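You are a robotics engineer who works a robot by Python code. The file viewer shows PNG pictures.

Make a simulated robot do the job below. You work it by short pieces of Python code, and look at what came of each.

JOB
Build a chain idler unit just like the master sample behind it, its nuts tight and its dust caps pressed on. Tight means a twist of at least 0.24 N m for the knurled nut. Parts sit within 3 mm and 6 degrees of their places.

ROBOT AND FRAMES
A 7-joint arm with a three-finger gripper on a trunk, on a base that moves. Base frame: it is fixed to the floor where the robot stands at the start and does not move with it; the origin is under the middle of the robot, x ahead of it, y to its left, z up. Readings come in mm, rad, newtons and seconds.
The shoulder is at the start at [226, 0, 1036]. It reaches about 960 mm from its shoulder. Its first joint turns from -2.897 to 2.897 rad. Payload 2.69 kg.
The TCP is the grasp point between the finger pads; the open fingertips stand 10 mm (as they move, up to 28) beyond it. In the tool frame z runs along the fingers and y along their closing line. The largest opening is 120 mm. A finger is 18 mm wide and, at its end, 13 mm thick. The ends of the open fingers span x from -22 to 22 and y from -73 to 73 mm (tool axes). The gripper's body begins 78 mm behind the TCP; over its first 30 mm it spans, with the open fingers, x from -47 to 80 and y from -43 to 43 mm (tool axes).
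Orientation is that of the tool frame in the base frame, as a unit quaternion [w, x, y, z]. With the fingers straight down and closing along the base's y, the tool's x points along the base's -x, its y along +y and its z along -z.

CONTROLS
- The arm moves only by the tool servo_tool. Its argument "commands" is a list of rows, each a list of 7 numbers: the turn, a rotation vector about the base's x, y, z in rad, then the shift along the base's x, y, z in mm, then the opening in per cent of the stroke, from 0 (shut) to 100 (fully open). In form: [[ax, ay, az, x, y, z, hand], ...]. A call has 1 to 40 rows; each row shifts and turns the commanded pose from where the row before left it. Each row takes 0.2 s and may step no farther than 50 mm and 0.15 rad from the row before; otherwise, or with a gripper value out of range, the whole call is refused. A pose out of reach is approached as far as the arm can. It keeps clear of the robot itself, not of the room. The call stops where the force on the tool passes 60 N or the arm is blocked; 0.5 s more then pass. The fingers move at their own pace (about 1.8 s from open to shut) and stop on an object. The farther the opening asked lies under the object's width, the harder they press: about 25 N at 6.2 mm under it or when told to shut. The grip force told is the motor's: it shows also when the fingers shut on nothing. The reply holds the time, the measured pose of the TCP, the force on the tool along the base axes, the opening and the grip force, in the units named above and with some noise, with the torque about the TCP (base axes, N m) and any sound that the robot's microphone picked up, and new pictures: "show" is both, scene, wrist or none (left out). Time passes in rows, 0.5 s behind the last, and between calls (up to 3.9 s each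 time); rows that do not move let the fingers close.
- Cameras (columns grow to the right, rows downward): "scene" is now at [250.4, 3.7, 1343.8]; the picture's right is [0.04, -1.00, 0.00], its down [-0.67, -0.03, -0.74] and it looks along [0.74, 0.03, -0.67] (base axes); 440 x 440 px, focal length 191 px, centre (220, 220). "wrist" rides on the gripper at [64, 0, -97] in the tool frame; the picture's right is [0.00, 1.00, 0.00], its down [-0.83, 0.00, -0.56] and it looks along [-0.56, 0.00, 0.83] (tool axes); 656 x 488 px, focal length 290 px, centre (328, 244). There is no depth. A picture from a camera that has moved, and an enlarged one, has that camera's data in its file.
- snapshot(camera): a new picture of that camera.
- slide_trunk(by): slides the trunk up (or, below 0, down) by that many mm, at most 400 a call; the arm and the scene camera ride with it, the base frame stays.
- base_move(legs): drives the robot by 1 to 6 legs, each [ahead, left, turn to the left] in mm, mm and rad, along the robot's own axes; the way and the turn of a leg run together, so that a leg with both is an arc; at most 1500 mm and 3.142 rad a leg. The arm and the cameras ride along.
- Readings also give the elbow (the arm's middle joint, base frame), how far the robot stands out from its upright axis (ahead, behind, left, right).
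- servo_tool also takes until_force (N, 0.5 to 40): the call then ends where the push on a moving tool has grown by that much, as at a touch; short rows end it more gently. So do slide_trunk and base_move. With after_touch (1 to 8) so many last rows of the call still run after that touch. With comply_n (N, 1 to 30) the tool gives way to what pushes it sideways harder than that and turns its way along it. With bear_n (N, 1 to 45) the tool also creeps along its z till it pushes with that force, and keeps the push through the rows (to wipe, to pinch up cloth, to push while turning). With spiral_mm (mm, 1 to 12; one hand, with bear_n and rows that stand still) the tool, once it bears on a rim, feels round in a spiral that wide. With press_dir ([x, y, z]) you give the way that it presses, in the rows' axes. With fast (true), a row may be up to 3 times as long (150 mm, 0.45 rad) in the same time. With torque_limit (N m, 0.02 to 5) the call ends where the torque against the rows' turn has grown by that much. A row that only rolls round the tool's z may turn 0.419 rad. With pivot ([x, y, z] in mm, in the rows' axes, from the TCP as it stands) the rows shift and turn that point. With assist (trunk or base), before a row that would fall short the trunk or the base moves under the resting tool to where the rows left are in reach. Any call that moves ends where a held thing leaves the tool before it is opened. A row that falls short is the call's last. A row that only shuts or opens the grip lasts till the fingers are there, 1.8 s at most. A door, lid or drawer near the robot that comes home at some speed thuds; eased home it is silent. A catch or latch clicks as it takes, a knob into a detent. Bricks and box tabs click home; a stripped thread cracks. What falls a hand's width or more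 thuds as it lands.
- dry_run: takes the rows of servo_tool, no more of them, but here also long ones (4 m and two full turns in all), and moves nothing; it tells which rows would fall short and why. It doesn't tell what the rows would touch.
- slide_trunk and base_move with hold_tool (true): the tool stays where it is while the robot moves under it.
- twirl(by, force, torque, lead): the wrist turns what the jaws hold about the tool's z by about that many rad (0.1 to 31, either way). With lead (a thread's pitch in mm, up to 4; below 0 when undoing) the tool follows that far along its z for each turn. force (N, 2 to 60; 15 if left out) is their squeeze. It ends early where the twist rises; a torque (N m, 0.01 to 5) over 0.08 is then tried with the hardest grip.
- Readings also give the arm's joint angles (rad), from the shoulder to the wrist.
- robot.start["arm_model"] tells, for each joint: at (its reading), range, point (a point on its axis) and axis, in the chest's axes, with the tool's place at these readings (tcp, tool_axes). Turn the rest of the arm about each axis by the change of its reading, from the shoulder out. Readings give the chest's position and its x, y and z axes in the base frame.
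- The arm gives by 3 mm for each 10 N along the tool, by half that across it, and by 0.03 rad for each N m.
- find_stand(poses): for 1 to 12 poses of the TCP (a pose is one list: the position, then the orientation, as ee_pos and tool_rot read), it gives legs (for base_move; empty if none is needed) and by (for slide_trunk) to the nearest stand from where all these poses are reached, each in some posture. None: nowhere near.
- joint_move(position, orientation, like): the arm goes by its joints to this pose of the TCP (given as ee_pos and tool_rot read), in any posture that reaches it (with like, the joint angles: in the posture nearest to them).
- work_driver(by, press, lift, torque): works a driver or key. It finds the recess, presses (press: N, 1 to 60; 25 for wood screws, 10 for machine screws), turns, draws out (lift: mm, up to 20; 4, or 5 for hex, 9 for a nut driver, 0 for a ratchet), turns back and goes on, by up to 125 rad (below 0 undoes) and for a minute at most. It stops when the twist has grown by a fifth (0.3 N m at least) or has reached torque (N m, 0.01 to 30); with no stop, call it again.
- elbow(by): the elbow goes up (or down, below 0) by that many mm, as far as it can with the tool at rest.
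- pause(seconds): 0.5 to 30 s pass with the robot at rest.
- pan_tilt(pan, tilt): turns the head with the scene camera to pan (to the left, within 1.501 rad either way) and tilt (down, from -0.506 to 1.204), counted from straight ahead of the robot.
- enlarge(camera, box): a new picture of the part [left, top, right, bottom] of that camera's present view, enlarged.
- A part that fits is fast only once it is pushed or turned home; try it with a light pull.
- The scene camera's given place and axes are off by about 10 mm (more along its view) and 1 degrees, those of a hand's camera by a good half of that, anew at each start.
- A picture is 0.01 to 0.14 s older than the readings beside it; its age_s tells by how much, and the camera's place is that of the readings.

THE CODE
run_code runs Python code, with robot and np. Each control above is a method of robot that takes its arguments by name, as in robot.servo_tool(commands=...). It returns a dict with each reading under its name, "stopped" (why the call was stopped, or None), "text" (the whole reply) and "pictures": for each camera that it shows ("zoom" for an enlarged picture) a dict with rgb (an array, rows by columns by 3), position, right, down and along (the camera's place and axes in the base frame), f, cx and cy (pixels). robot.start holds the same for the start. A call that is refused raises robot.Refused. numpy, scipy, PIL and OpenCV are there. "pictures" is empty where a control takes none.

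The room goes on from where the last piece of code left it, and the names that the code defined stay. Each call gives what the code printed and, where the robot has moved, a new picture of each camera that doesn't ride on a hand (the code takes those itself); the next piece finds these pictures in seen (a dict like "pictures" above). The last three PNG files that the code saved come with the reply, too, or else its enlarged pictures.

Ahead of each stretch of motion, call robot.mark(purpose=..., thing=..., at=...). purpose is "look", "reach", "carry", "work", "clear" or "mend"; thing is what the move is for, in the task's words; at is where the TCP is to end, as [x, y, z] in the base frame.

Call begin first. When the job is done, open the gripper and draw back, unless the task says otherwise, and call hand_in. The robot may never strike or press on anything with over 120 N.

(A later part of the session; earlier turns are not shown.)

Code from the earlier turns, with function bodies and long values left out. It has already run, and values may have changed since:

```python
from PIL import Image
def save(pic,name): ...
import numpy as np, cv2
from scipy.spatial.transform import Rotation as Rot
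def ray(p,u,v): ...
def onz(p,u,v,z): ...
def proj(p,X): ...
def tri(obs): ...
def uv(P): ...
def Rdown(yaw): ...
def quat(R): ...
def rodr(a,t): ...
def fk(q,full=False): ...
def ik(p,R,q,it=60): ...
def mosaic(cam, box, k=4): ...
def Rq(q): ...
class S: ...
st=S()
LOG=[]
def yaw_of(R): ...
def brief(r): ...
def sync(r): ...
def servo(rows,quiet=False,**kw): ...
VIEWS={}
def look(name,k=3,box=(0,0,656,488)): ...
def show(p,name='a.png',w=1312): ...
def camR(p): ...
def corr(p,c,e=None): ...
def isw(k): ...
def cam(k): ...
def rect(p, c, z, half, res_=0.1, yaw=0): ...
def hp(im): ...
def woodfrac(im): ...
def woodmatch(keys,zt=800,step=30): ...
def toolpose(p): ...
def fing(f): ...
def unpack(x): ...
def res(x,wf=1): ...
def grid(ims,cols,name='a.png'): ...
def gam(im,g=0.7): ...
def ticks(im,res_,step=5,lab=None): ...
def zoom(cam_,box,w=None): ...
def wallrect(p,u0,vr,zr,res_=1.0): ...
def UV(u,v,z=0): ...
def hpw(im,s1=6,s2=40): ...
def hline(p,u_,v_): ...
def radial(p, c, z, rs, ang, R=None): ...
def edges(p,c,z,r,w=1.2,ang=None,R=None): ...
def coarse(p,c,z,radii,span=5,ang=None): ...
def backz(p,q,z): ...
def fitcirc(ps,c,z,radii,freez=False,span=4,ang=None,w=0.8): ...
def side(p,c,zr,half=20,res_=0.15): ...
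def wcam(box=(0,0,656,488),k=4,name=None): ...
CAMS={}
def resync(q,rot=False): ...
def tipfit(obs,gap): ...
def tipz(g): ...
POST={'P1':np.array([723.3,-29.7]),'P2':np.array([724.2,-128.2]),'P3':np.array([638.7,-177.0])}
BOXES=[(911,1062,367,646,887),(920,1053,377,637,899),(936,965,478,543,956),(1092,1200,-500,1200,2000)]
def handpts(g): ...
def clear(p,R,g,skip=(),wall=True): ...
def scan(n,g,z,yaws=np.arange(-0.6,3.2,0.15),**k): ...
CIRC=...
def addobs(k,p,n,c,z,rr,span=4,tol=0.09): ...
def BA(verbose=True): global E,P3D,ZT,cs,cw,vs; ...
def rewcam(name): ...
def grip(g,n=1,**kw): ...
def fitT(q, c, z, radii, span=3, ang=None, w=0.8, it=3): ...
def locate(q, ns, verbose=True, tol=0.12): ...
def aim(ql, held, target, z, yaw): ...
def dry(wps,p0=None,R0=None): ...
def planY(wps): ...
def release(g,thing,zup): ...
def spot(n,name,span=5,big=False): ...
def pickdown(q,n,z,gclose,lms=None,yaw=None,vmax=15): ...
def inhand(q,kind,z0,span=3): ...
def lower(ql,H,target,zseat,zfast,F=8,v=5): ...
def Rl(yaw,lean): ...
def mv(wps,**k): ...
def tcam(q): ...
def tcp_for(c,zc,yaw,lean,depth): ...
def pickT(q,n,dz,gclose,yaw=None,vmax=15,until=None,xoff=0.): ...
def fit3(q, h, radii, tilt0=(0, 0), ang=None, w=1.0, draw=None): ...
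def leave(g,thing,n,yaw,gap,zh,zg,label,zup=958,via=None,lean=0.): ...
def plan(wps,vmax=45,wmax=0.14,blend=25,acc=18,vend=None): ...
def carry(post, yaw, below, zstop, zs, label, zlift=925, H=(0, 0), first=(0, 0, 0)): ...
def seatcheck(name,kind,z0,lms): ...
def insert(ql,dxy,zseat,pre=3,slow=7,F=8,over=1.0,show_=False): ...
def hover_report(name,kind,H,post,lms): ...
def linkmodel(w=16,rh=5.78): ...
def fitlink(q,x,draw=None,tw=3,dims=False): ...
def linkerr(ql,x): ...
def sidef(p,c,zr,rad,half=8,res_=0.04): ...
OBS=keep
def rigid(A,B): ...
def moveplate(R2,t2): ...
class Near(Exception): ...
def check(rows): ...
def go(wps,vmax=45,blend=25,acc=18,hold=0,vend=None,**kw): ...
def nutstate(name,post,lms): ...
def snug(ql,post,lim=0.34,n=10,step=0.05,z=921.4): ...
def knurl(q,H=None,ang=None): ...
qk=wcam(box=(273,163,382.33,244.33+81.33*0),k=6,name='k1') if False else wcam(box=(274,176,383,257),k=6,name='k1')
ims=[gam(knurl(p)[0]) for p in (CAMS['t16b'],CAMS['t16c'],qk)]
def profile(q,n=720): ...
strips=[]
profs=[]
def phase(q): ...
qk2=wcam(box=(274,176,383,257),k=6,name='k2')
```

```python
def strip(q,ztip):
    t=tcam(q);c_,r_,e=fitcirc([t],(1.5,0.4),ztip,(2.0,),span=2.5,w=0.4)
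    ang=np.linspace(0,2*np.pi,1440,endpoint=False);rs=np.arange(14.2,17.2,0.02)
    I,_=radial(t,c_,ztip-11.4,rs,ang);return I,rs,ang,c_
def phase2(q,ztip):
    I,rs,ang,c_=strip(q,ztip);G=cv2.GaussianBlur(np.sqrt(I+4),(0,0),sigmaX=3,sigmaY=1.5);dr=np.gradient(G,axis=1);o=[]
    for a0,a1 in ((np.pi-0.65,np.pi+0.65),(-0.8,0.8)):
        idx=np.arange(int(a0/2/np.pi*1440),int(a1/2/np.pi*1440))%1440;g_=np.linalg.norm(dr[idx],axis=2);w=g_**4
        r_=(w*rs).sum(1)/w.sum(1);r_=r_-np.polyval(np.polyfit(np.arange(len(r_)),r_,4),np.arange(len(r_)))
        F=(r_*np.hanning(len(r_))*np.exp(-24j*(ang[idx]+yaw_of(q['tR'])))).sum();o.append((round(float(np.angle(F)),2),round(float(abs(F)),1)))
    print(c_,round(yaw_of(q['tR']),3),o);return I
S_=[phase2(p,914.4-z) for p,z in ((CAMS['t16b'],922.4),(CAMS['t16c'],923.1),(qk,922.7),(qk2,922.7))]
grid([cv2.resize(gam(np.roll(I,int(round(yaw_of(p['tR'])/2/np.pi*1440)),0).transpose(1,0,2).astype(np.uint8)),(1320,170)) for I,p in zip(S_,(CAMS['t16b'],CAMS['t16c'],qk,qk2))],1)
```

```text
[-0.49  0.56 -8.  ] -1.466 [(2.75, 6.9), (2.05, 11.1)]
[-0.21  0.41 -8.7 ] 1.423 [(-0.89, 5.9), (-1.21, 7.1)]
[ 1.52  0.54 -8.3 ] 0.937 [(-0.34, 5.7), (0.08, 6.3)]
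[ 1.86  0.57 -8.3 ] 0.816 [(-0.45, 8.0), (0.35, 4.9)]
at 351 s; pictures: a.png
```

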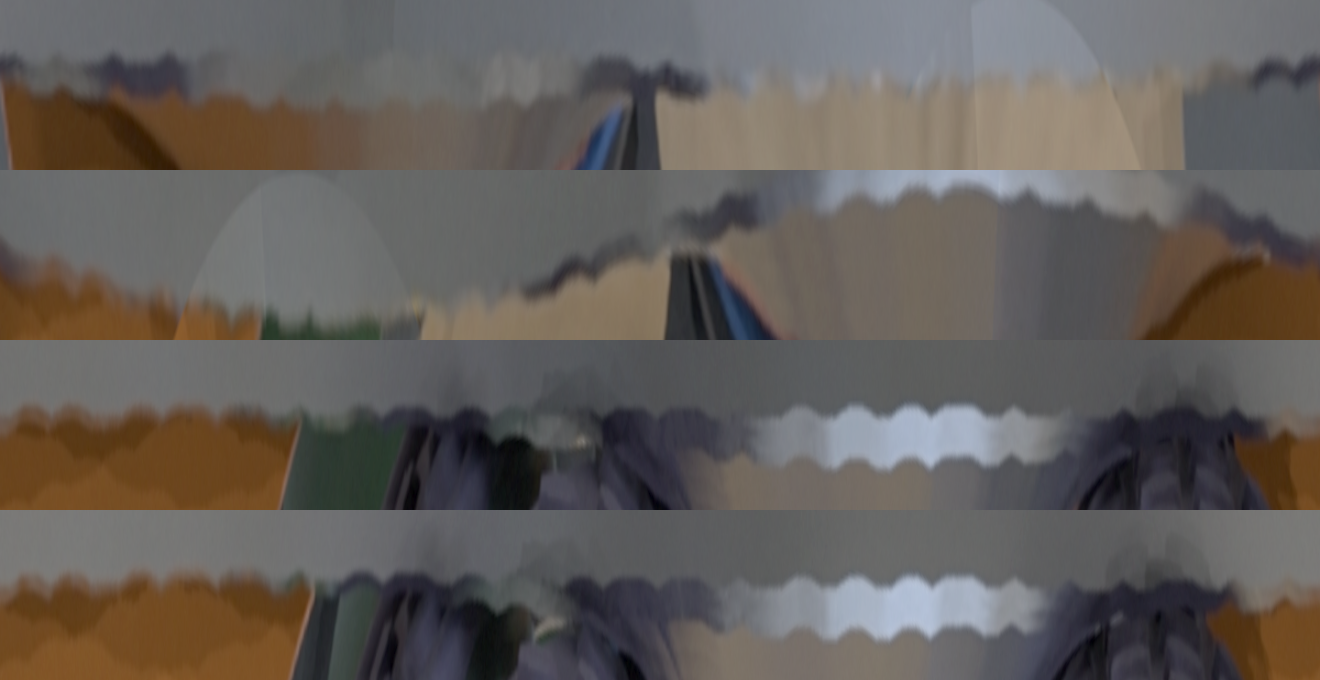

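```python
yw=0.816;f_=2.3*np.array([np.cos(yw-0.05),np.sin(yw-0.05)])
r=servo([[0,0,-0.1,float(f_[0]),float(f_[1]),0,0],[0,0,-0.3,0,0,0,0],[0,0,-0.3,0,0,0,0]],fast=True,torque_limit=0.16)
qk3=wcam(box=(274,176,383,257),k=6,name='k3');I3=phase2(qk3,-8.3)
grid([cv2.resize(gam(np.roll(I,int(round(yaw_of(p['tR'])/2/np.pi*1440)),0).transpose(1,0,2).astype(np.uint8)),(1320,170)) for I,p in zip((S_[3],I3),(qk2,qk3))],1)
```

```text
t 352.4 p [638.3, -166.0, 923.5] yaw 0.104 z [-0. -0. -1.] F [-6.2, -5.2, 5.6] T [-0.13, 0.04, 0.19] gap 31.1 gf 25.2 stop None
   > joints allow a turn about the tool's z of: [1.92, -4.363]
[ 1.14 -0.05 -8.3 ] 0.109 [(2.6, 3.8), (1.61, 6.3)]
at 352 s; pictures: scene, a.png
```

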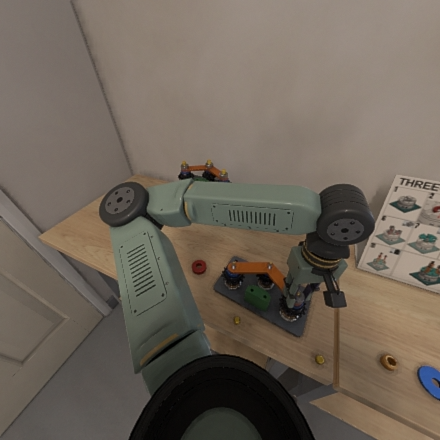

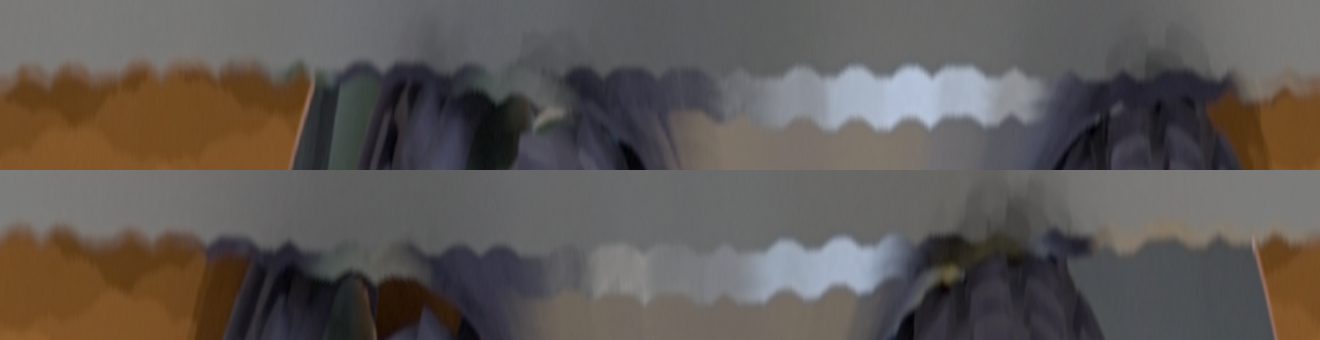

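```python
def tipz(g): return 30.4-60+np.sqrt(60**2-(g/2-17.2)**2)
r=servo([[0,0,0,0,0,0.5,35/1.2]]*3);st.g=35
q,ql=nutstate('t16d','P3',['holeR','gL','gR','tP3','tP2','tP1','holeL'])
print(ql['tR'][:2,2]*1000,fitcirc([tcam(q)],(0,0.4),914.4-ql['tp'][2],(2.0,),span=2.5,w=0.4))
```

```text
t 354.8 p [640.5, -164.1, 923.3] yaw 0.106 z [ 0.01 -0.   -1.  ] F [0.5, -0.8, -0.2] T [-0.01, 0.02, 0.02] gap 35.2 gf 0.0 stop None
   > joints allow a turn about the tool's z of: [1.92, -4.363]
hand [ 640.13 -163.33  922.59] yaw 0.107 off [0.88 2.31] nut top edge z (size, axis, res) [(900.8, 902.61, 0.21), (901.83, 902.28, 0.13), (901.79, 902.29, 0.13)]
[ 7.77 -2.72] (array([-1.26, -2.03, -8.19]), array([2.04]), 0.03995334300523501)
at 355 s; pictures: scene, a.png
```

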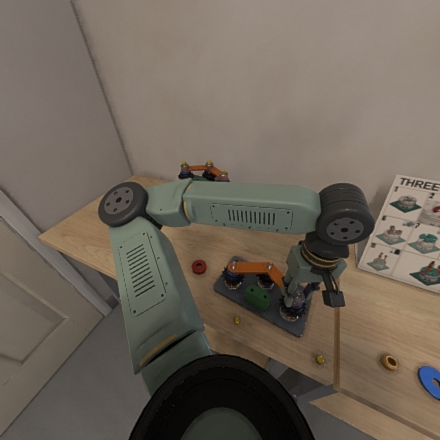

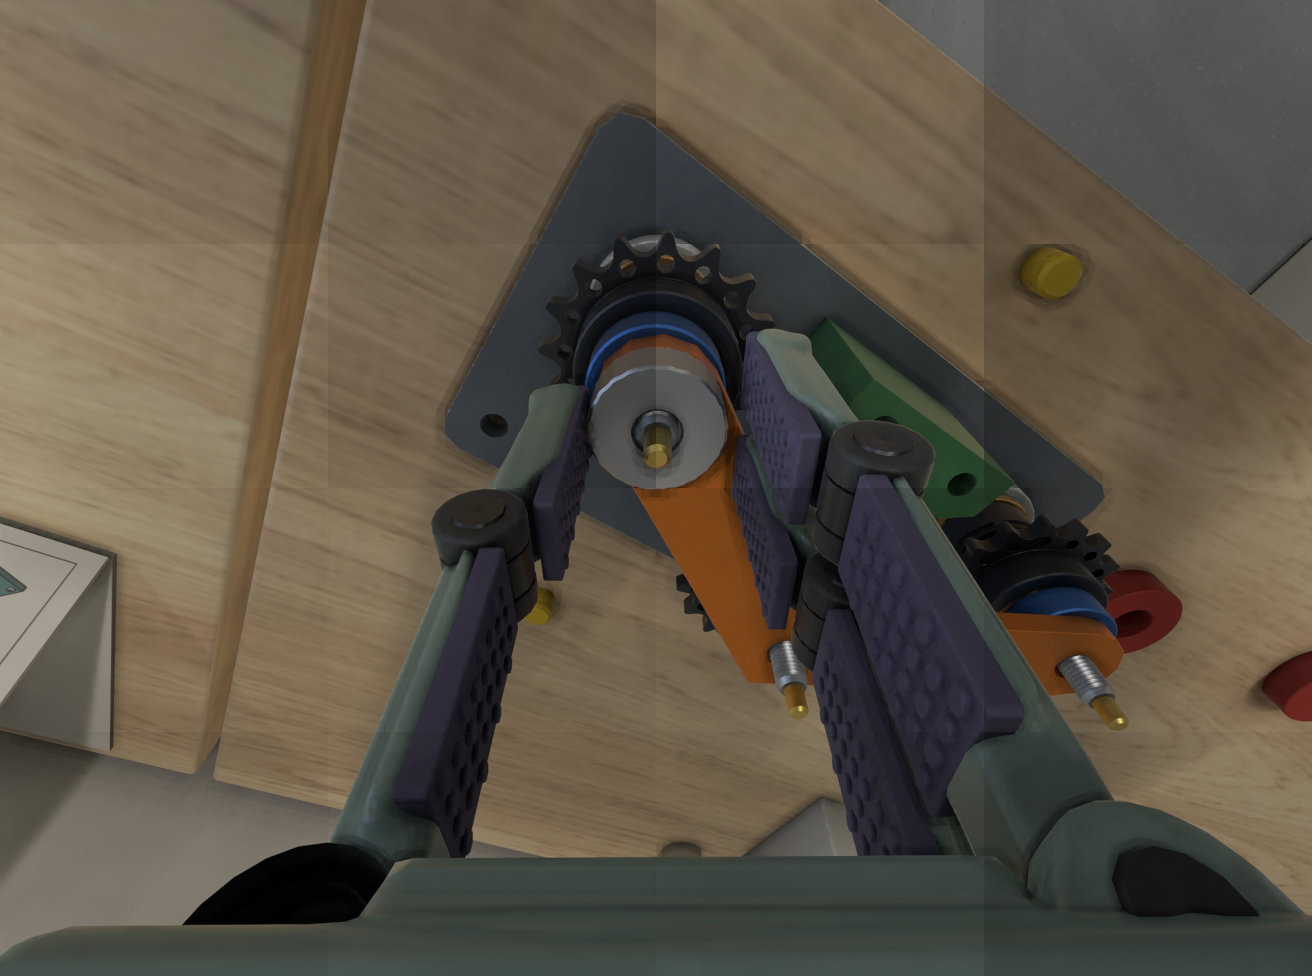

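```python
d_=Rot.from_euler('z',0.107).apply([-0.5,-2.3,0])
r=servo([[0,0,0,float(d_[0]),float(d_[1]),1.3,35/1.2],[0,0,0,0,0,0,0],[0,0,0,0,0,0,0],[0,0,0,0,0,0,0]]);st.g=0
qa=wcam(box=(274,176,383,257),k=6,name='k4');Ia=phase2(qa,-9.6)
r=servo([[0,0,-0.04,0,0,0,0]]*6,torque_limit=0.26)
qb=wcam(box=(274,176,383,257),k=6,name='k5');Ib=phase2(qb,-9.6)
grid([cv2.resize(gam(np.roll(I,int(round(yaw_of(p['tR'])/2/np.pi*1440)),0).transpose(1,0,2).astype(np.uint8)),(1320,170)) for I,p in zip((Ia,Ib),(qa,qb))],1)
```

```text
t 356.1 p [640.1, -166.0, 924.8] yaw 0.102 z [ 0.01  0.   -1.  ] F [-1.3, 3.7, 0.4] T [0.08, 0.01, 0.0] gap 31.1 gf 25.5 stop None
   > mean force: [-0.58, 3.43, -0.03]
   > joints allow a turn about the tool's z of: [1.92, -4.363]
[-0.72 -0.01 -9.6 ] 0.106 [(1.53, 5.9), (1.45, 5.6)]
t 358.4 p [638.3, -168.0, 923.2] yaw -0.122 z [ 0.  0. -1.] F [-4.4, -1.3, -0.8] T [0.0, 0.1, 0.25] gap 31.1 gf 24.6 stop None
   > joints allow a turn about the tool's z of: [1.571, -4.538]
[ 0.28  0.49 -9.6 ] -0.118 [(1.47, 2.5), (2.11, 6.3)]
at 358 s; pictures: scene, a.png
```

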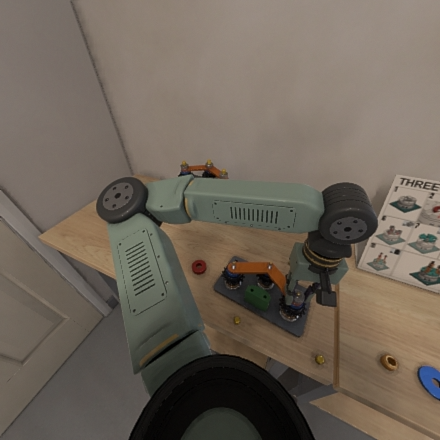

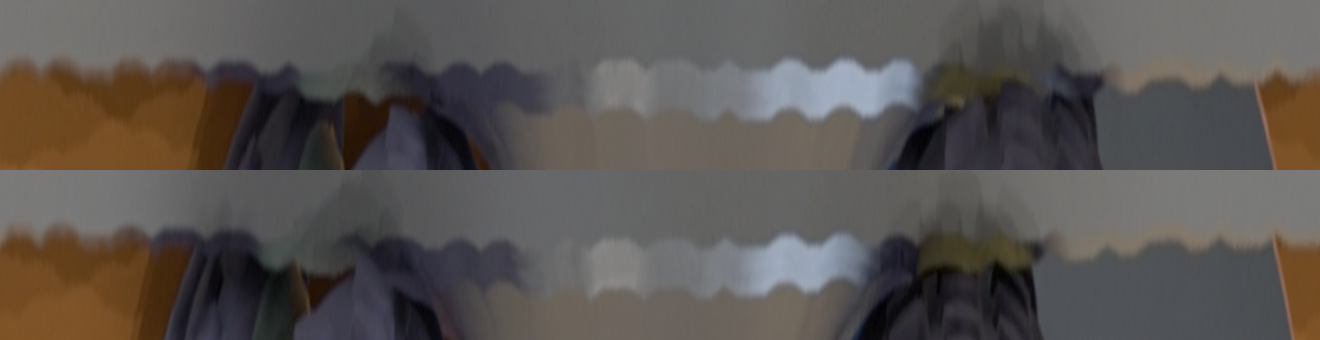

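```python
robot.mark(purpose='work',thing='first knurled nut: press on its top and turn it tighter',at=[639.3,-165.8,932])
r=servo([[0,0,0,0,0,0,37/1.2],[0,0,0,0.4,0.4,5,37/1.2],[0,0,0,0,0,6.5,37/1.2],[0,0,0,0,0,0,23/1.2]]);st.g=23
q=wcam(name='p16');show(q);ql=locate(q,['holeR','gL','gR','tP3','tP2','tP1','holeL'],verbose=False)
print(ql['tp'],ql['tR'][:2,2]*1000,fitcirc([tcam(q)],(0,0.4),914.4-ql['tp'][2],(2.0,),span=2.5,w=0.4))
```

```text
t 360.7 p [639.7, -165.6, 936.7] yaw -0.136 z [ 0. -0. -1.] F [-0.2, 0.6, -0.3] T [-0.03, 0.01, 0.01] gap 23.2 gf 0.4 stop None
   > joints allow a turn about the tool's z of: [1.571, -4.538]
[ 640.96 -164.93  935.3 ] [1.66 0.69] (array([ -1.6 ,  -0.86, -20.9 ]), array([2.17]), 0.07479962575715682)
at 361 s; pictures: scene, a.png
```

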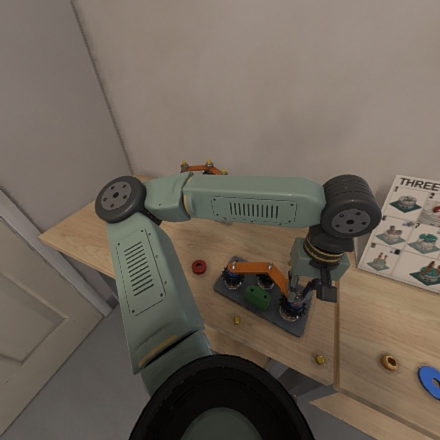

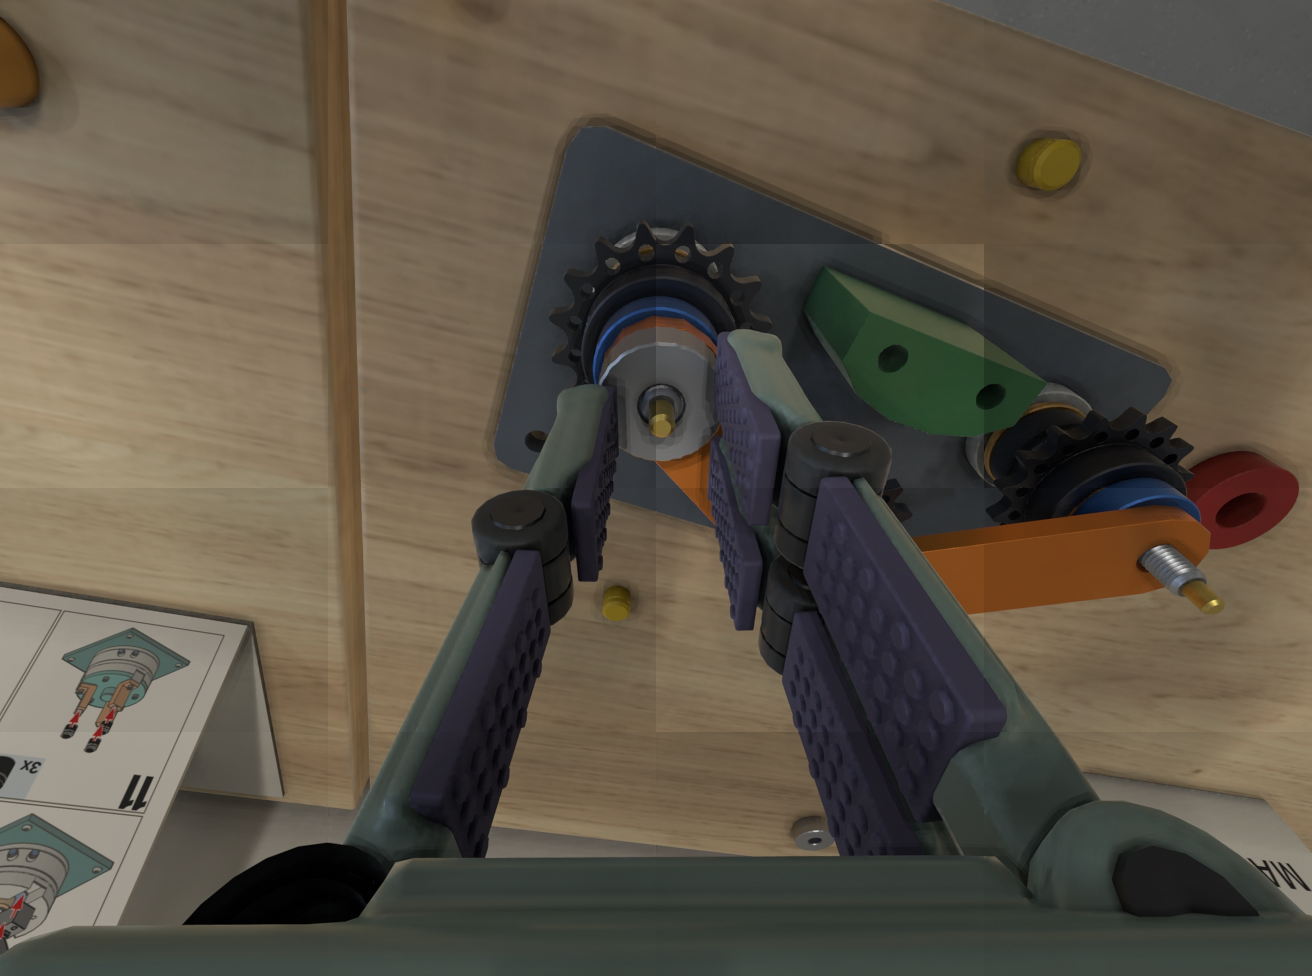

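```python
g=23/1.2
r=servo([[0,0,0,-1.7,-0.85,-0.5,g]]+[[0,0,0,0,0,0,g]]*7,bear_n=35)
qa=wcam(box=(274,163,383,244),k=6,name='k6');save(qa,'a.png');print(qa['tp'])
```

```text
t 362.5 p [639.9, -166.8, 933.3] yaw -0.134 z [ 0.01  0.01 -1.  ] F [2.6, 3.0, 36.3] T [0.27, 0.0, -0.06] gap 23.5 gf 1.5 stop None
   > mean force: [2.55, 2.05, 31.06]
   > joints allow a turn about the tool's z of: [1.571, -4.538]
[ 639.99 -165.93  933.31]
at 363 s; pictures: scene, a.png
```

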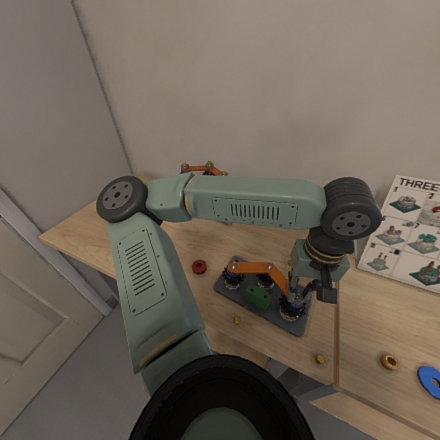

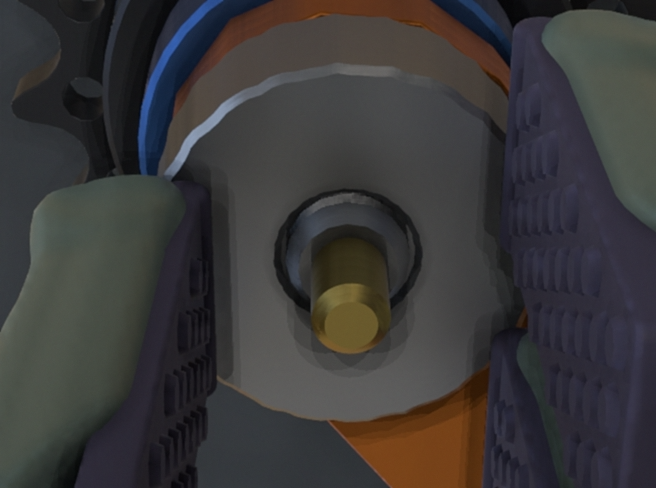

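```python
Ia=phase2(qa,-18.9)
r=servo([[0,0,-0.04,0,0,0,g]]*8,bear_n=38,torque_limit=0.37)
qb=wcam(box=(274,163,383,244),k=6,name='k7');Ib=phase2(qb,-18.9);save(qb,'b.png')
grid([cv2.resize(gam(np.roll(I,int(round(yaw_of(p['tR'])/2/np.pi*1440)),0).transpose(1,0,2).astype(np.uint8)),(1320,170)) for I,p in zip((Ia,Ib),(qa,qb))],1)
```

```text
[ -0.97  -0.35 -18.9 ] -0.13 [(0.94, 6.3), (2.15, 6.0)]
t 365.4 p [639.8, -166.9, 934.0] yaw -0.443 z [ 0.01 -0.01 -1.  ] F [-0.3, 0.2, 39.1] T [0.1, -0.04, 0.22] gap 23.5 gf 1.5 stop None
   > joints allow a turn about the tool's z of: [1.222, -4.887]
[  0.61  -0.18 -18.9 ] -0.44 [(2.43, 6.6), (1.62, 6.9)]
at 365 s; pictures: scene, b.png, a.png
```

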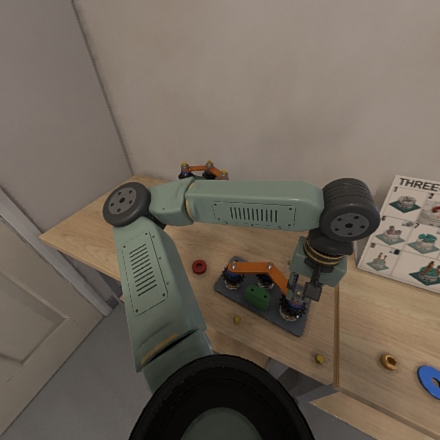

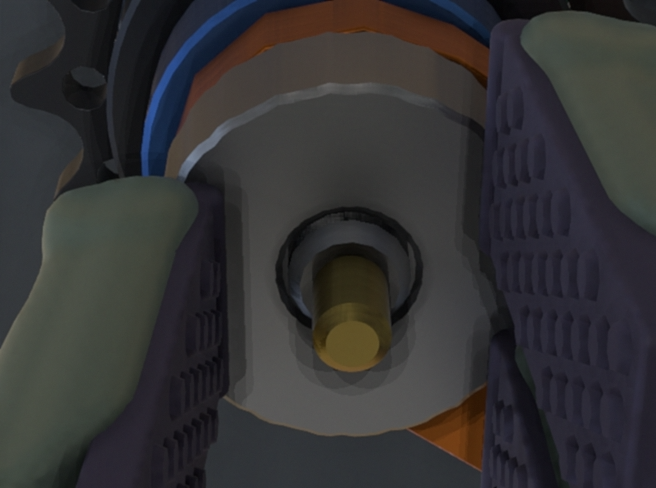

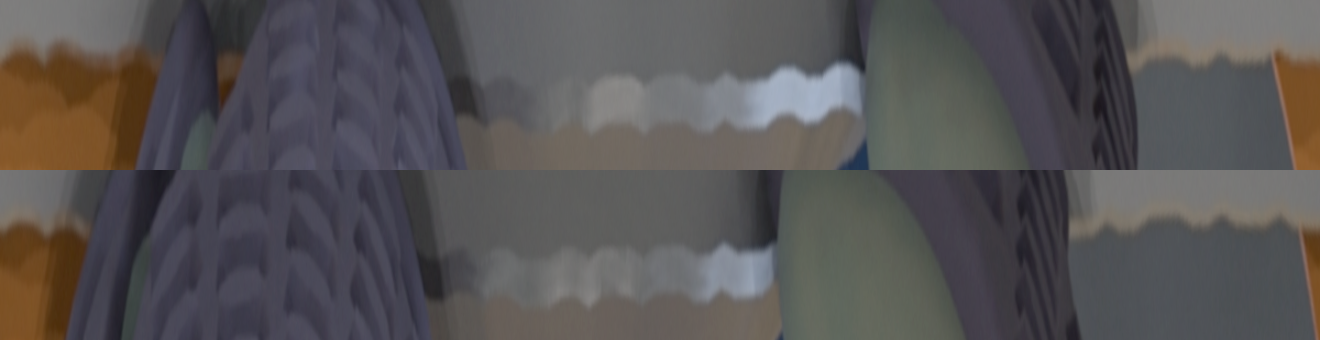

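```python
r=st.last
sync(r);st.yaw=yaw_of(st.R);print(st.yaw,st.R[:2,2]*1000)
st.p[2]-=10.5   # commanded pose lies under the measured one by the push
st.g=23.5
c=OBS['nutA']
wps=[([st.p[0],st.p[1],968],None,24),([672,-30,972],1.0,44),([722,170,935],2.6,48),([c[0],c[1],862],3.0,48)]
rows,*_=plan([(w[0],Rl(st.yaw if w[1] is None else w[1],0),w[2]) for w in wps],blend=20);print(len(rows))
dry([(w[0],w[1]) for w in wps])
print(BOXES)
for w in wps[1:]: print(clear(np.array(w[0],float),Rl(w[1],0),w[2]))
```

```text
-0.4434176777856584 [ 4.97 -5.22]
28
every row is in reach
[(908, 1062, 366, 646, 888), (918, 1053, 376, 637, 900), (932, 960, 474, 540, 956), (1120, 1200, -500, 1200, 2000)]
(36.1, 'P1')
(95.8, 'nutA')
(24.1, 'nutA')
at 365 s; pictures: scene
```

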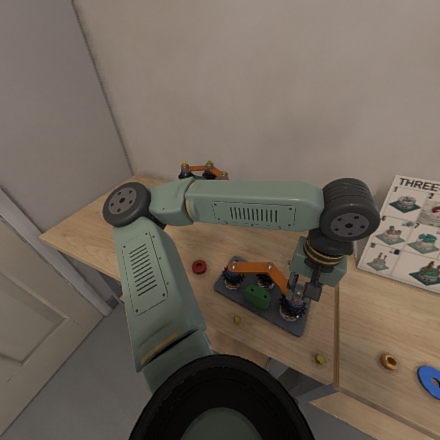

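```python
st.R=Rl(st.yaw,0)
robot.mark(purpose='clear',thing='first knurled nut',at=[float(st.p[0]),float(st.p[1]),968.])
st.skip=('P3','topP3','link2P3')
rows,p,R,g=plan([(w[0],Rl(st.yaw if w[1] is None else w[1],0),w[2]) for w in wps],blend=20)
print(np.cumsum(np.array(rows)[:8,:6],0).round(2))
robot.mark(purpose='reach',thing='second knurled nut',at=[float(c[0]),float(c[1]),830.])
r=mv(wps,blend=20)
st.skip=();OBS['nutP3']=(*POST['P3'],16,903.)
q,cc,ok=spot('nutA','nutA_h');show(q)
```

```text
[[ 0.    0.    0.    0.    0.   16.38]
 [ 0.    0.    0.03  0.59  2.51 42.15]
 [ 0.    0.    0.16  3.52 14.98 44.94]
 [ 0.    0.    0.3   6.63 28.19 45.32]
 [ 0.    0.    0.44  9.74 41.4  45.71]
 [ 0.    0.    0.58 12.84 54.61 46.1 ]
 [ 0.    0.    0.72 15.95 67.82 46.48]
 [ 0.    0.    0.85 19.06 81.03 46.87]]
   least clearance (7.3, 'link1P3', array([ 640., -167.,  929.]))
t 371.4 p [736.8, 228.6, 858.1] yaw 2.987 z [-0.  0. -1.] F [1.0, -0.1, 0.1] T [-0.01, 0.03, -0.01] gap 47.4 gf 0.1 stop None
   > joints allow a turn about the tool's z of: [3.316, -1.222]
   err [ 0.5  1.1 -3.9] q [-1.66, 1.855, 1.574, 2.121, 1.328, 1.422, -0.283] elbow [400.6, 350.4, 1139.7]
spot nutA [733.89 227.85 808.65] [15.48  5.9 ] 0.037 moved [-2.41  0.35] rel [ -1.83  -1.83 -49.88] tilt [-2.01  0.23] BAD
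at 371 s; pictures: scene, a.png
```

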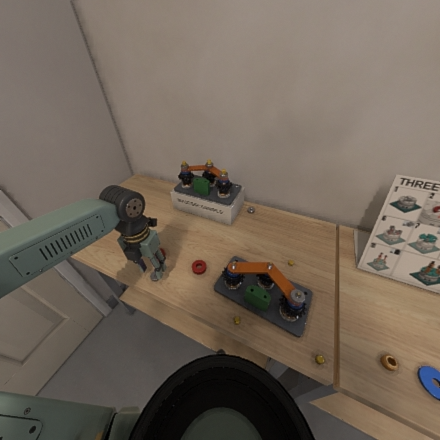

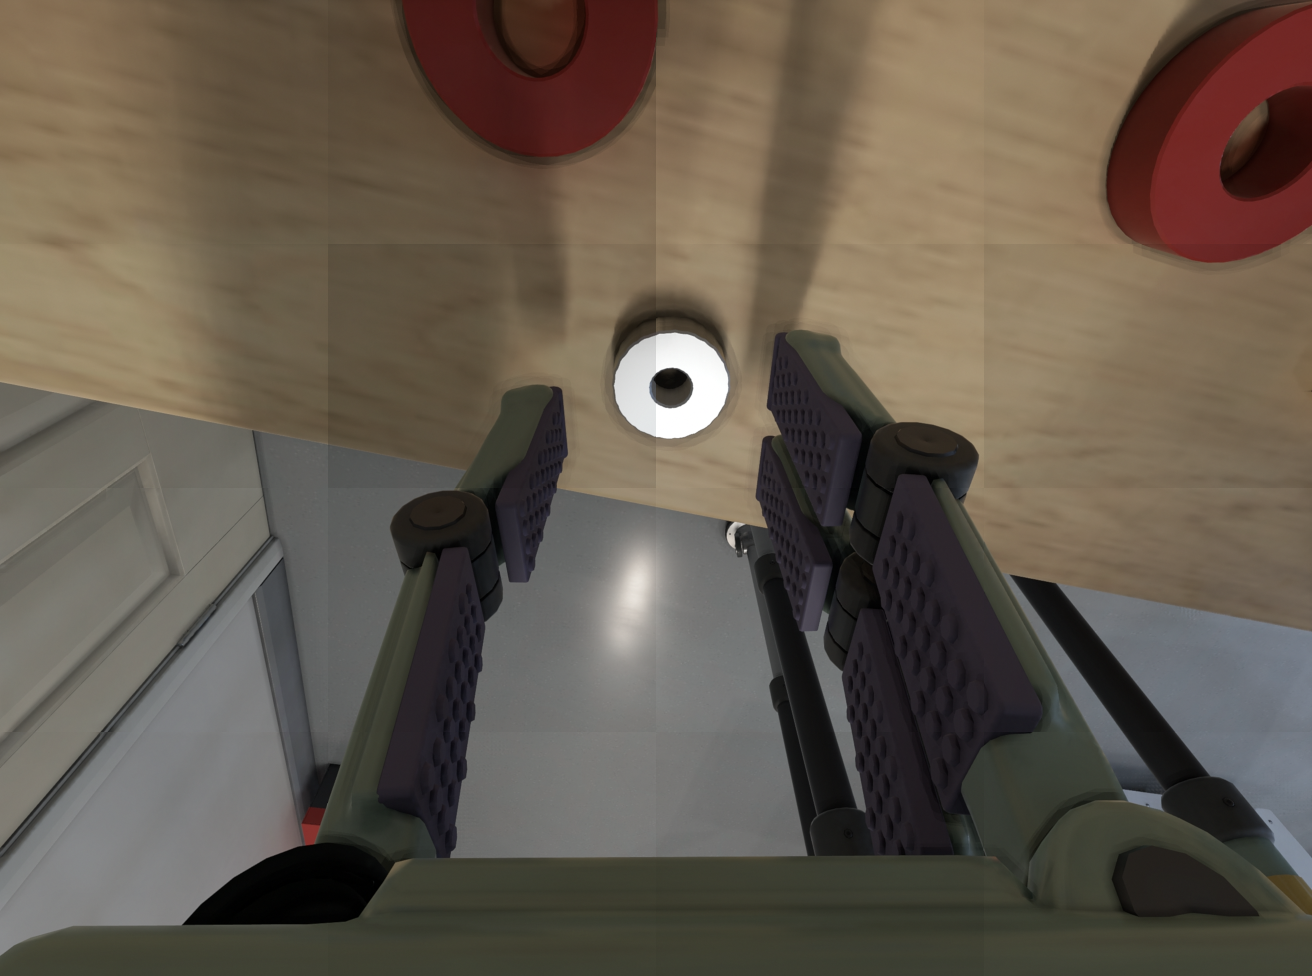

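```python
for z in (808.65,809.4):
    print(fitcirc([q],cc[:2],z,(15.4,5.9),span=3))
ql=locate(q,['redA','redB'])
print(fitcirc([ql],cc[:2],809.4,(15.4,5.9),span=3))
Image.fromarray(gam(q['rgb'])[560:980,1130:1550]).resize((1260,1260),Image.LANCZOS).save('a.png')
```

```text
(array([733.88, 227.86, 808.65]), array([15.47,  5.91]), 0.03293989089413962)
(array([734.22, 227.83, 809.4 ]), array([15.39,  5.88]), 0.032302115684307964)
   redB [-1.95 -0.39] [23.94 10.26] 0.04 
   pose [737.55 229.79 858.27] shift [ 1.83  0.11 -0.26] tilt [-1.92  0.37] yaw 2.9921 res 0.12
(array([736.17, 227.94, 809.4 ]), array([15.37,  5.87]), 0.03660899046778443)
at 371 s; pictures: a.png
```

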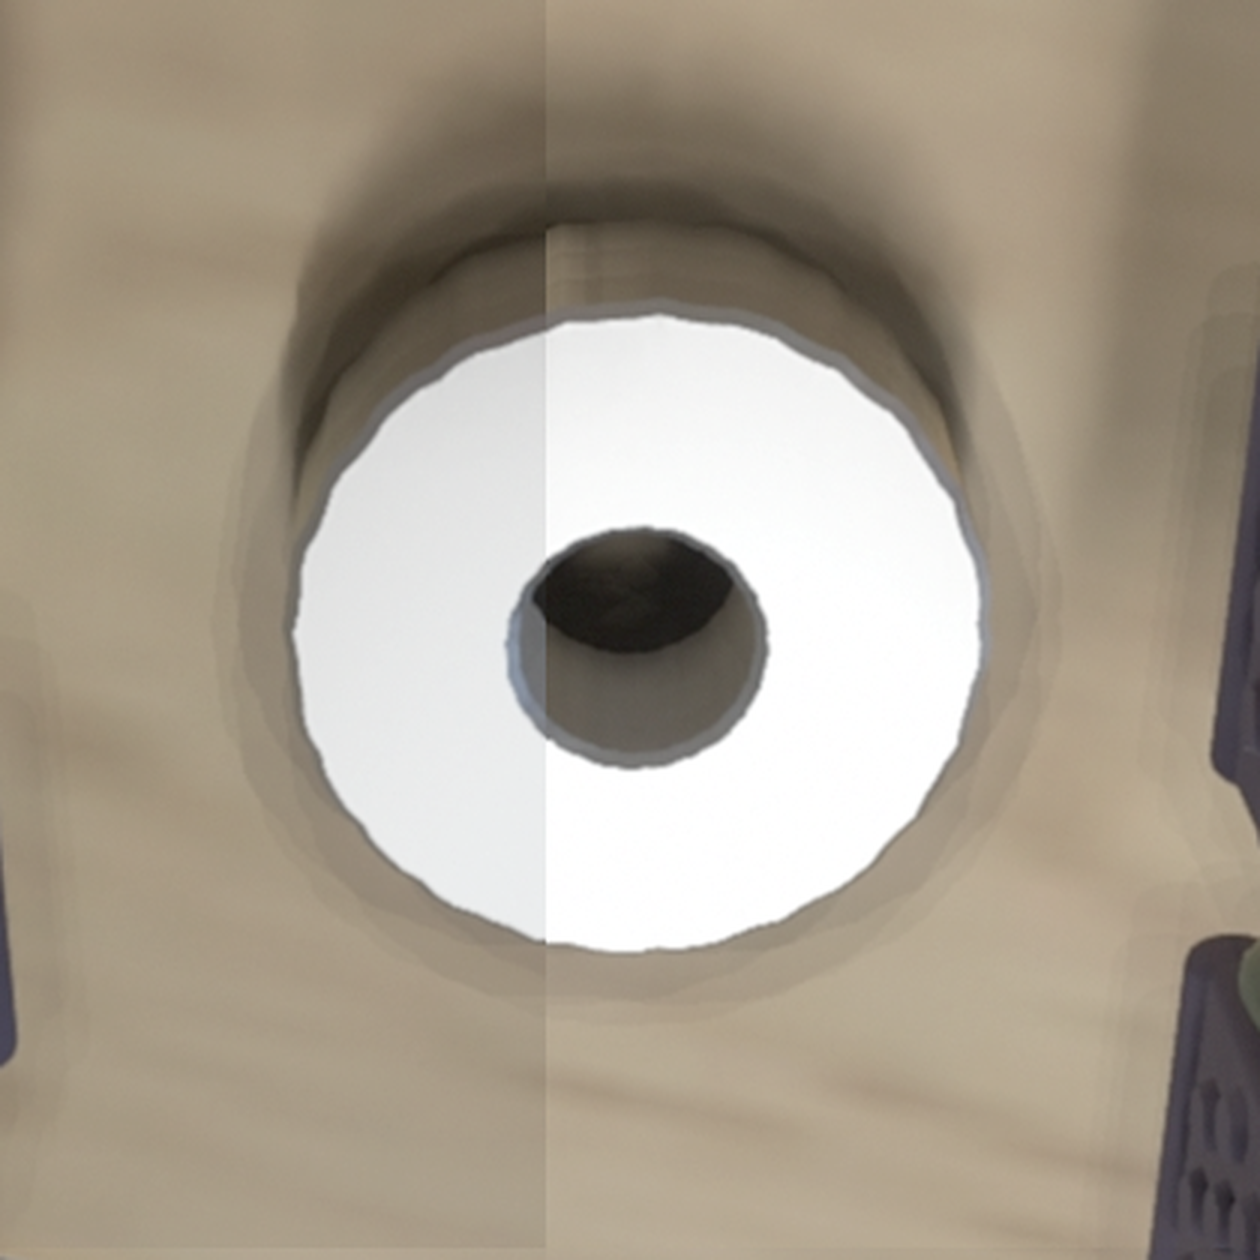

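```python
NUT0=CIRC['nut'];NUT1=(809.4,(15.39,5.88));CIRC['nut']=NUT1
st.skip=('nutA',);st.yaw=yaw_of(q['tR'])
cA,r=pickT(q,'nutA',20.6,25,yaw=3.0,vmax=8,until=6)
st.skip=()
q=wcam(name='nutA_g');show(q)
H=inhand(q,'nut',-20.6)
CIRC['nut']=NUT0;H0=inhand(q,'nut',-21.35)
```

```text
hand [736.26 229.74 858.4 ] z by size 858.57 part [734.81 227.89 809.4 ] rel [ -1.45  -1.85 -49.  ] 0.048
   least clearance (47.3, 'redA', array([736., 229., 844.]))
t 372.9 p [733.1, 226.9, 829.8] yaw 2.995 z [ 0. -0. -1.] F [0.2, -0.4, 1.0] T [0.02, 0.01, -0.03] gap 47.4 gf 0.0 stop None
   > joints allow a turn about the tool's z of: [3.316, -1.92]
   err [-1.71 -0.99 -0.2 ] q [-1.655, 1.826, 1.637, 2.142, 1.388, 1.381, -0.311] elbow [401.4, 352.6, 1123.8]
t 374.1 p [733.1, 227.0, 829.8] yaw 2.995 z [ 0. -0. -1.] F [-0.2, 0.5, 0.3] T [-0.02, -0.03, 0.0] gap 31.7 gf 24.5 stop None
   > mean force: [0.02, 0.21, -0.01]
   > joints allow a turn about the tool's z of: [3.316, -1.92]
in hand [ -0.69   0.27 -19.99] [15.39  5.88] 0.048
in hand [  1.32   0.38 -23.69] [15.88  6.01] 0.047
at 374 s; pictures: scene, a.png
```

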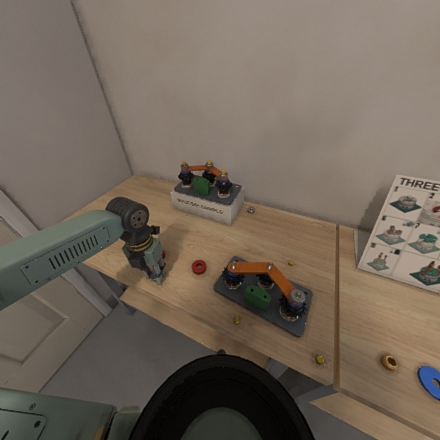

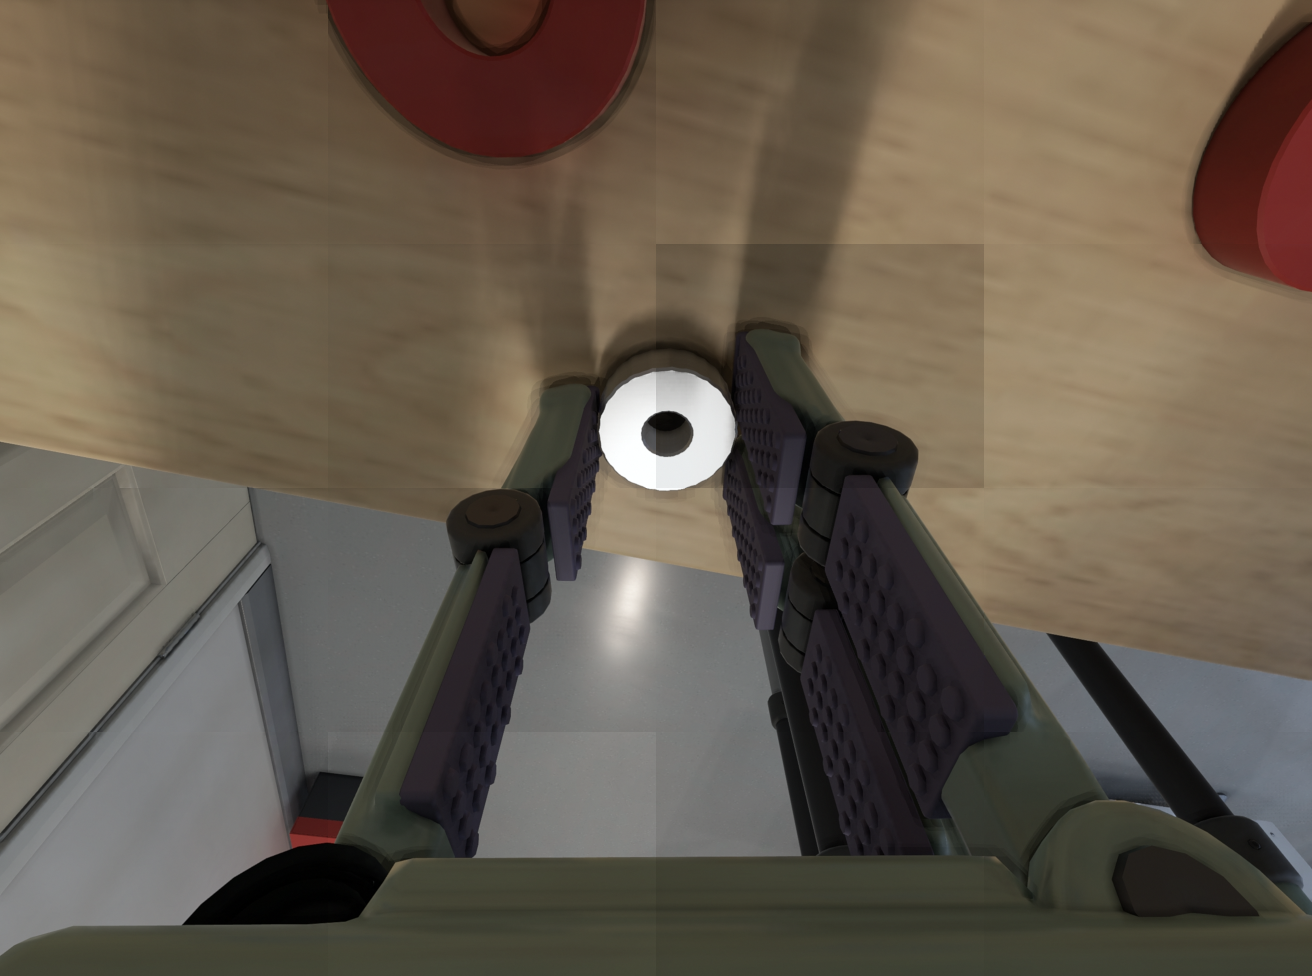

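```python
for r_ in LOG[-26:]:
    t=r_.get('text','')
    print(r_['time'],r_['ee_pos'],round(yaw_of(Rq(r_['tool_rot'])),2),r_['joint angles'][-1],r_['finger_gap'],r_['finger_force'],r_['ft_torque'][2],r_['stopped'],[k for k in r_ if k not in st.last], {k:r_[k] for k in r_ if k not in st.last})
```

```text
193.1 [904.5, -303.2, 827.2] 2.43 -0.511 53.7 0.3 0.02 None [] {}
193.8 [905.4, -302.4, 827.6] 2.43 -0.511 40.2 24.7 0.05 None [] {}
198.4 [721.3, -126.0, 954.0] -2.09 -2.508 40.2 24.9 -0.02 None [] {}
201.4 [720.5, -126.4, 914.5] -2.09 -2.529 40.2 24.9 0.04 None [] {}
201.9 [720.7, -126.3, 914.4] -2.09 -2.527 51.7 0.2 -0.03 None [] {}
204.3 [677.7, 87.4, 849.5] -2.38 -1.707 46.5 0.1 -0.03 None [] {}
205.7 [677.3, 86.8, 829.3] -2.39 -1.71 46.5 0.1 0.02 None [] {}
206.9 [677.1, 86.9, 829.5] -2.39 -1.71 31.1 19.6 -0.01 None [] {}
209.8 [637.0, -178.3, 954.5] -2.59 -2.325 31.1 19.0 0.0 None [] {}
211.3 [639.1, -166.6, 939.9] -2.59 -2.306 31.1 19.5 0.02 None [] {}
213.3 [636.7, -166.4, 934.8] -2.59 -2.314 31.1 19.4 0.02 None [] {}
214.6 [637.9, -166.6, 931.4] -2.59 -2.313 31.1 19.2 -0.01 stopped in row 4: the force on the tool changed by as much as was asked; the commanded pose now lies on the row's line, as far along as the tool got ['stopped in row 4'] {'stopped in row 4': "the force on the tool changed by as much as was asked; the commanded pose now lies on the row's line, as far along as the tool got"}
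342.7 [639.5, -166.6, 922.8] 1.42 -0.035 35.9 0.1 -0.03 None [] {}
343.9 [638.5, -166.5, 923.4] 1.42 -0.038 30.8 25.5 0.02 None [] {}
347.8 [638.3, -166.4, 923.4] 0.93 0.414 30.8 25.0 0.23 None [] {}
350.1 [638.1, -166.8, 923.4] 0.81 0.522 30.8 24.6 0.23 None [] {}
352.4 [638.3, -166.0, 923.5] 0.1 1.199 31.1 25.2 0.19 None [] {}
354.8 [640.5, -164.1, 923.3] 0.11 1.203 35.2 0.0 0.02 None [] {}
356.1 [640.1, -166.0, 924.8] 0.1 1.199 31.1 25.5 0.0 None [] {}
358.4 [638.3, -168.0, 923.2] -0.12 1.431 31.1 24.6 0.25 None [] {}
360.7 [639.7, -165.6, 936.7] -0.14 1.456 23.2 0.4 0.01 None [] {}
362.5 [639.9, -166.8, 933.3] -0.13 1.447 23.5 1.5 -0.06 None [] {}
365.4 [639.8, -166.9, 934.0] -0.44 1.74 23.5 1.5 0.22 None [] {}
371.4 [736.8, 228.6, 858.1] 2.99 -0.283 47.4 0.1 -0.01 None [] {}
372.9 [733.1, 226.9, 829.8] 3.0 -0.311 47.4 0.0 -0.03 None [] {}
374.1 [733.1, 227.0, 829.8] 3.0 -0.311 31.7 24.5 0.0 None [] {}
at 374 s; pictures: none, as the robot has not moved
```

```python
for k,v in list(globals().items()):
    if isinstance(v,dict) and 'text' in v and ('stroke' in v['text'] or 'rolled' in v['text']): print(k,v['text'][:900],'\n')
for k,v in VIEWS.items():
    if 'nut' in k or k.startswith('n'): 
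        q_=CAMS[k];print(k,q_['tp'],round(yaw_of(q_['tR']),2),q_['r']['time'],q_['r']['joint angles'][-1],q_['r']['text'][:400] if 'stroke' in q_['r']['text'] else '')
dry([([733,227,925],3.0),([719,-16,974],3.9),([719,-16,952],3.9),([719,-16,924],3.9)])
```

```text
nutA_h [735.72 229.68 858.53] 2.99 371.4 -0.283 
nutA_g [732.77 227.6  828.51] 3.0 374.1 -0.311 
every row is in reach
at 374 s; pictures: scene
```

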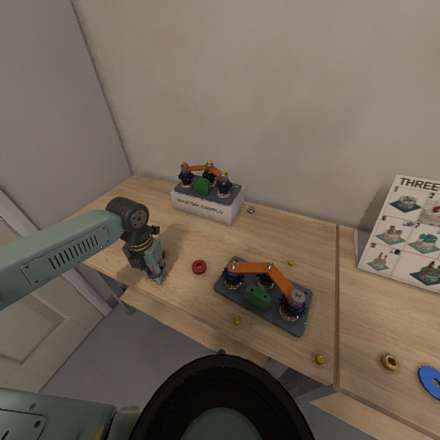

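```python
CIRC['nut']=NUT1
q=CAMS['nutA_g'];st.p=np.array([733.0,227.3,829.6]);st.R=q['tR'].copy();st.yaw=yaw_of(st.R)
st.skip=('P1',)
r=carry('P1',3.9,32.3,920,931,'second knurled nut',zlift=900,H=H)
q=wcam(name='nutA_p');show(q)
for nm,cfg in (('face',NUT1),('edge',NUT0)):
    CIRC['nut']=cfg;print(nm);Hh=inhand(q,'nut',-20.2 if nm=='face' else -21)
ql=locate(q,['gL','gR','tP2','tP3','cap1','cap3','holeL','holeR','cap2'])
```

```text
least clearance (30.6, 'link1P1', array([718., -16., 952.]))
t 376.8 p [719.9, -16.6, 952.6] yaw -2.388 z [-0.  0. -1.] F [1.0, 0.4, -0.7] T [0.01, 0.01, 0.02] gap 31.7 gf 24.6 stop None
   > joints allow a turn about the tool's z of: [5.061, -1.047]
   err [ 1.78 -0.73  0.3 ] q [-1.178, 1.874, 1.223, 2.304, 1.117, 1.614, -1.939] elbow [555.7, 306.2, 1156.3]
face
in hand [ -0.6    0.26 -20.05] [15.39  5.87] 0.061
edge
in hand [  1.48   0.39 -23.8 ] [15.87  5.97] 0.05
   gL [-0.88  0.91] [4.42] 0.041 
   gR [-0.84  0.86] [4.39] 0.042 
   tP2 [-2.21  3.21] [1.62] 0.16 SKIP
   tP3 [-0.97  0.91] [2.05] 0.029 
   cap1 [-2.89  0.39] [7.04] 0.214 SKIP
   cap3 [-1.01  1.28] [6.34] 0.121 SKIP
   holeL [-1.17  0.95] [5.51] 0.08 
   holeR [-0.61  0.05] [5.41] 0.207 SKIP
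   cap2 [-0.46  1.84] [6.55] 0.159 SKIP
   pose [721.34 -14.97 951.37] shift [ 0.99 -0.81  0.19] tilt [-0.93  4.34] yaw -2.3820 res 0.55
at 377 s; pictures: scene, a.png
```

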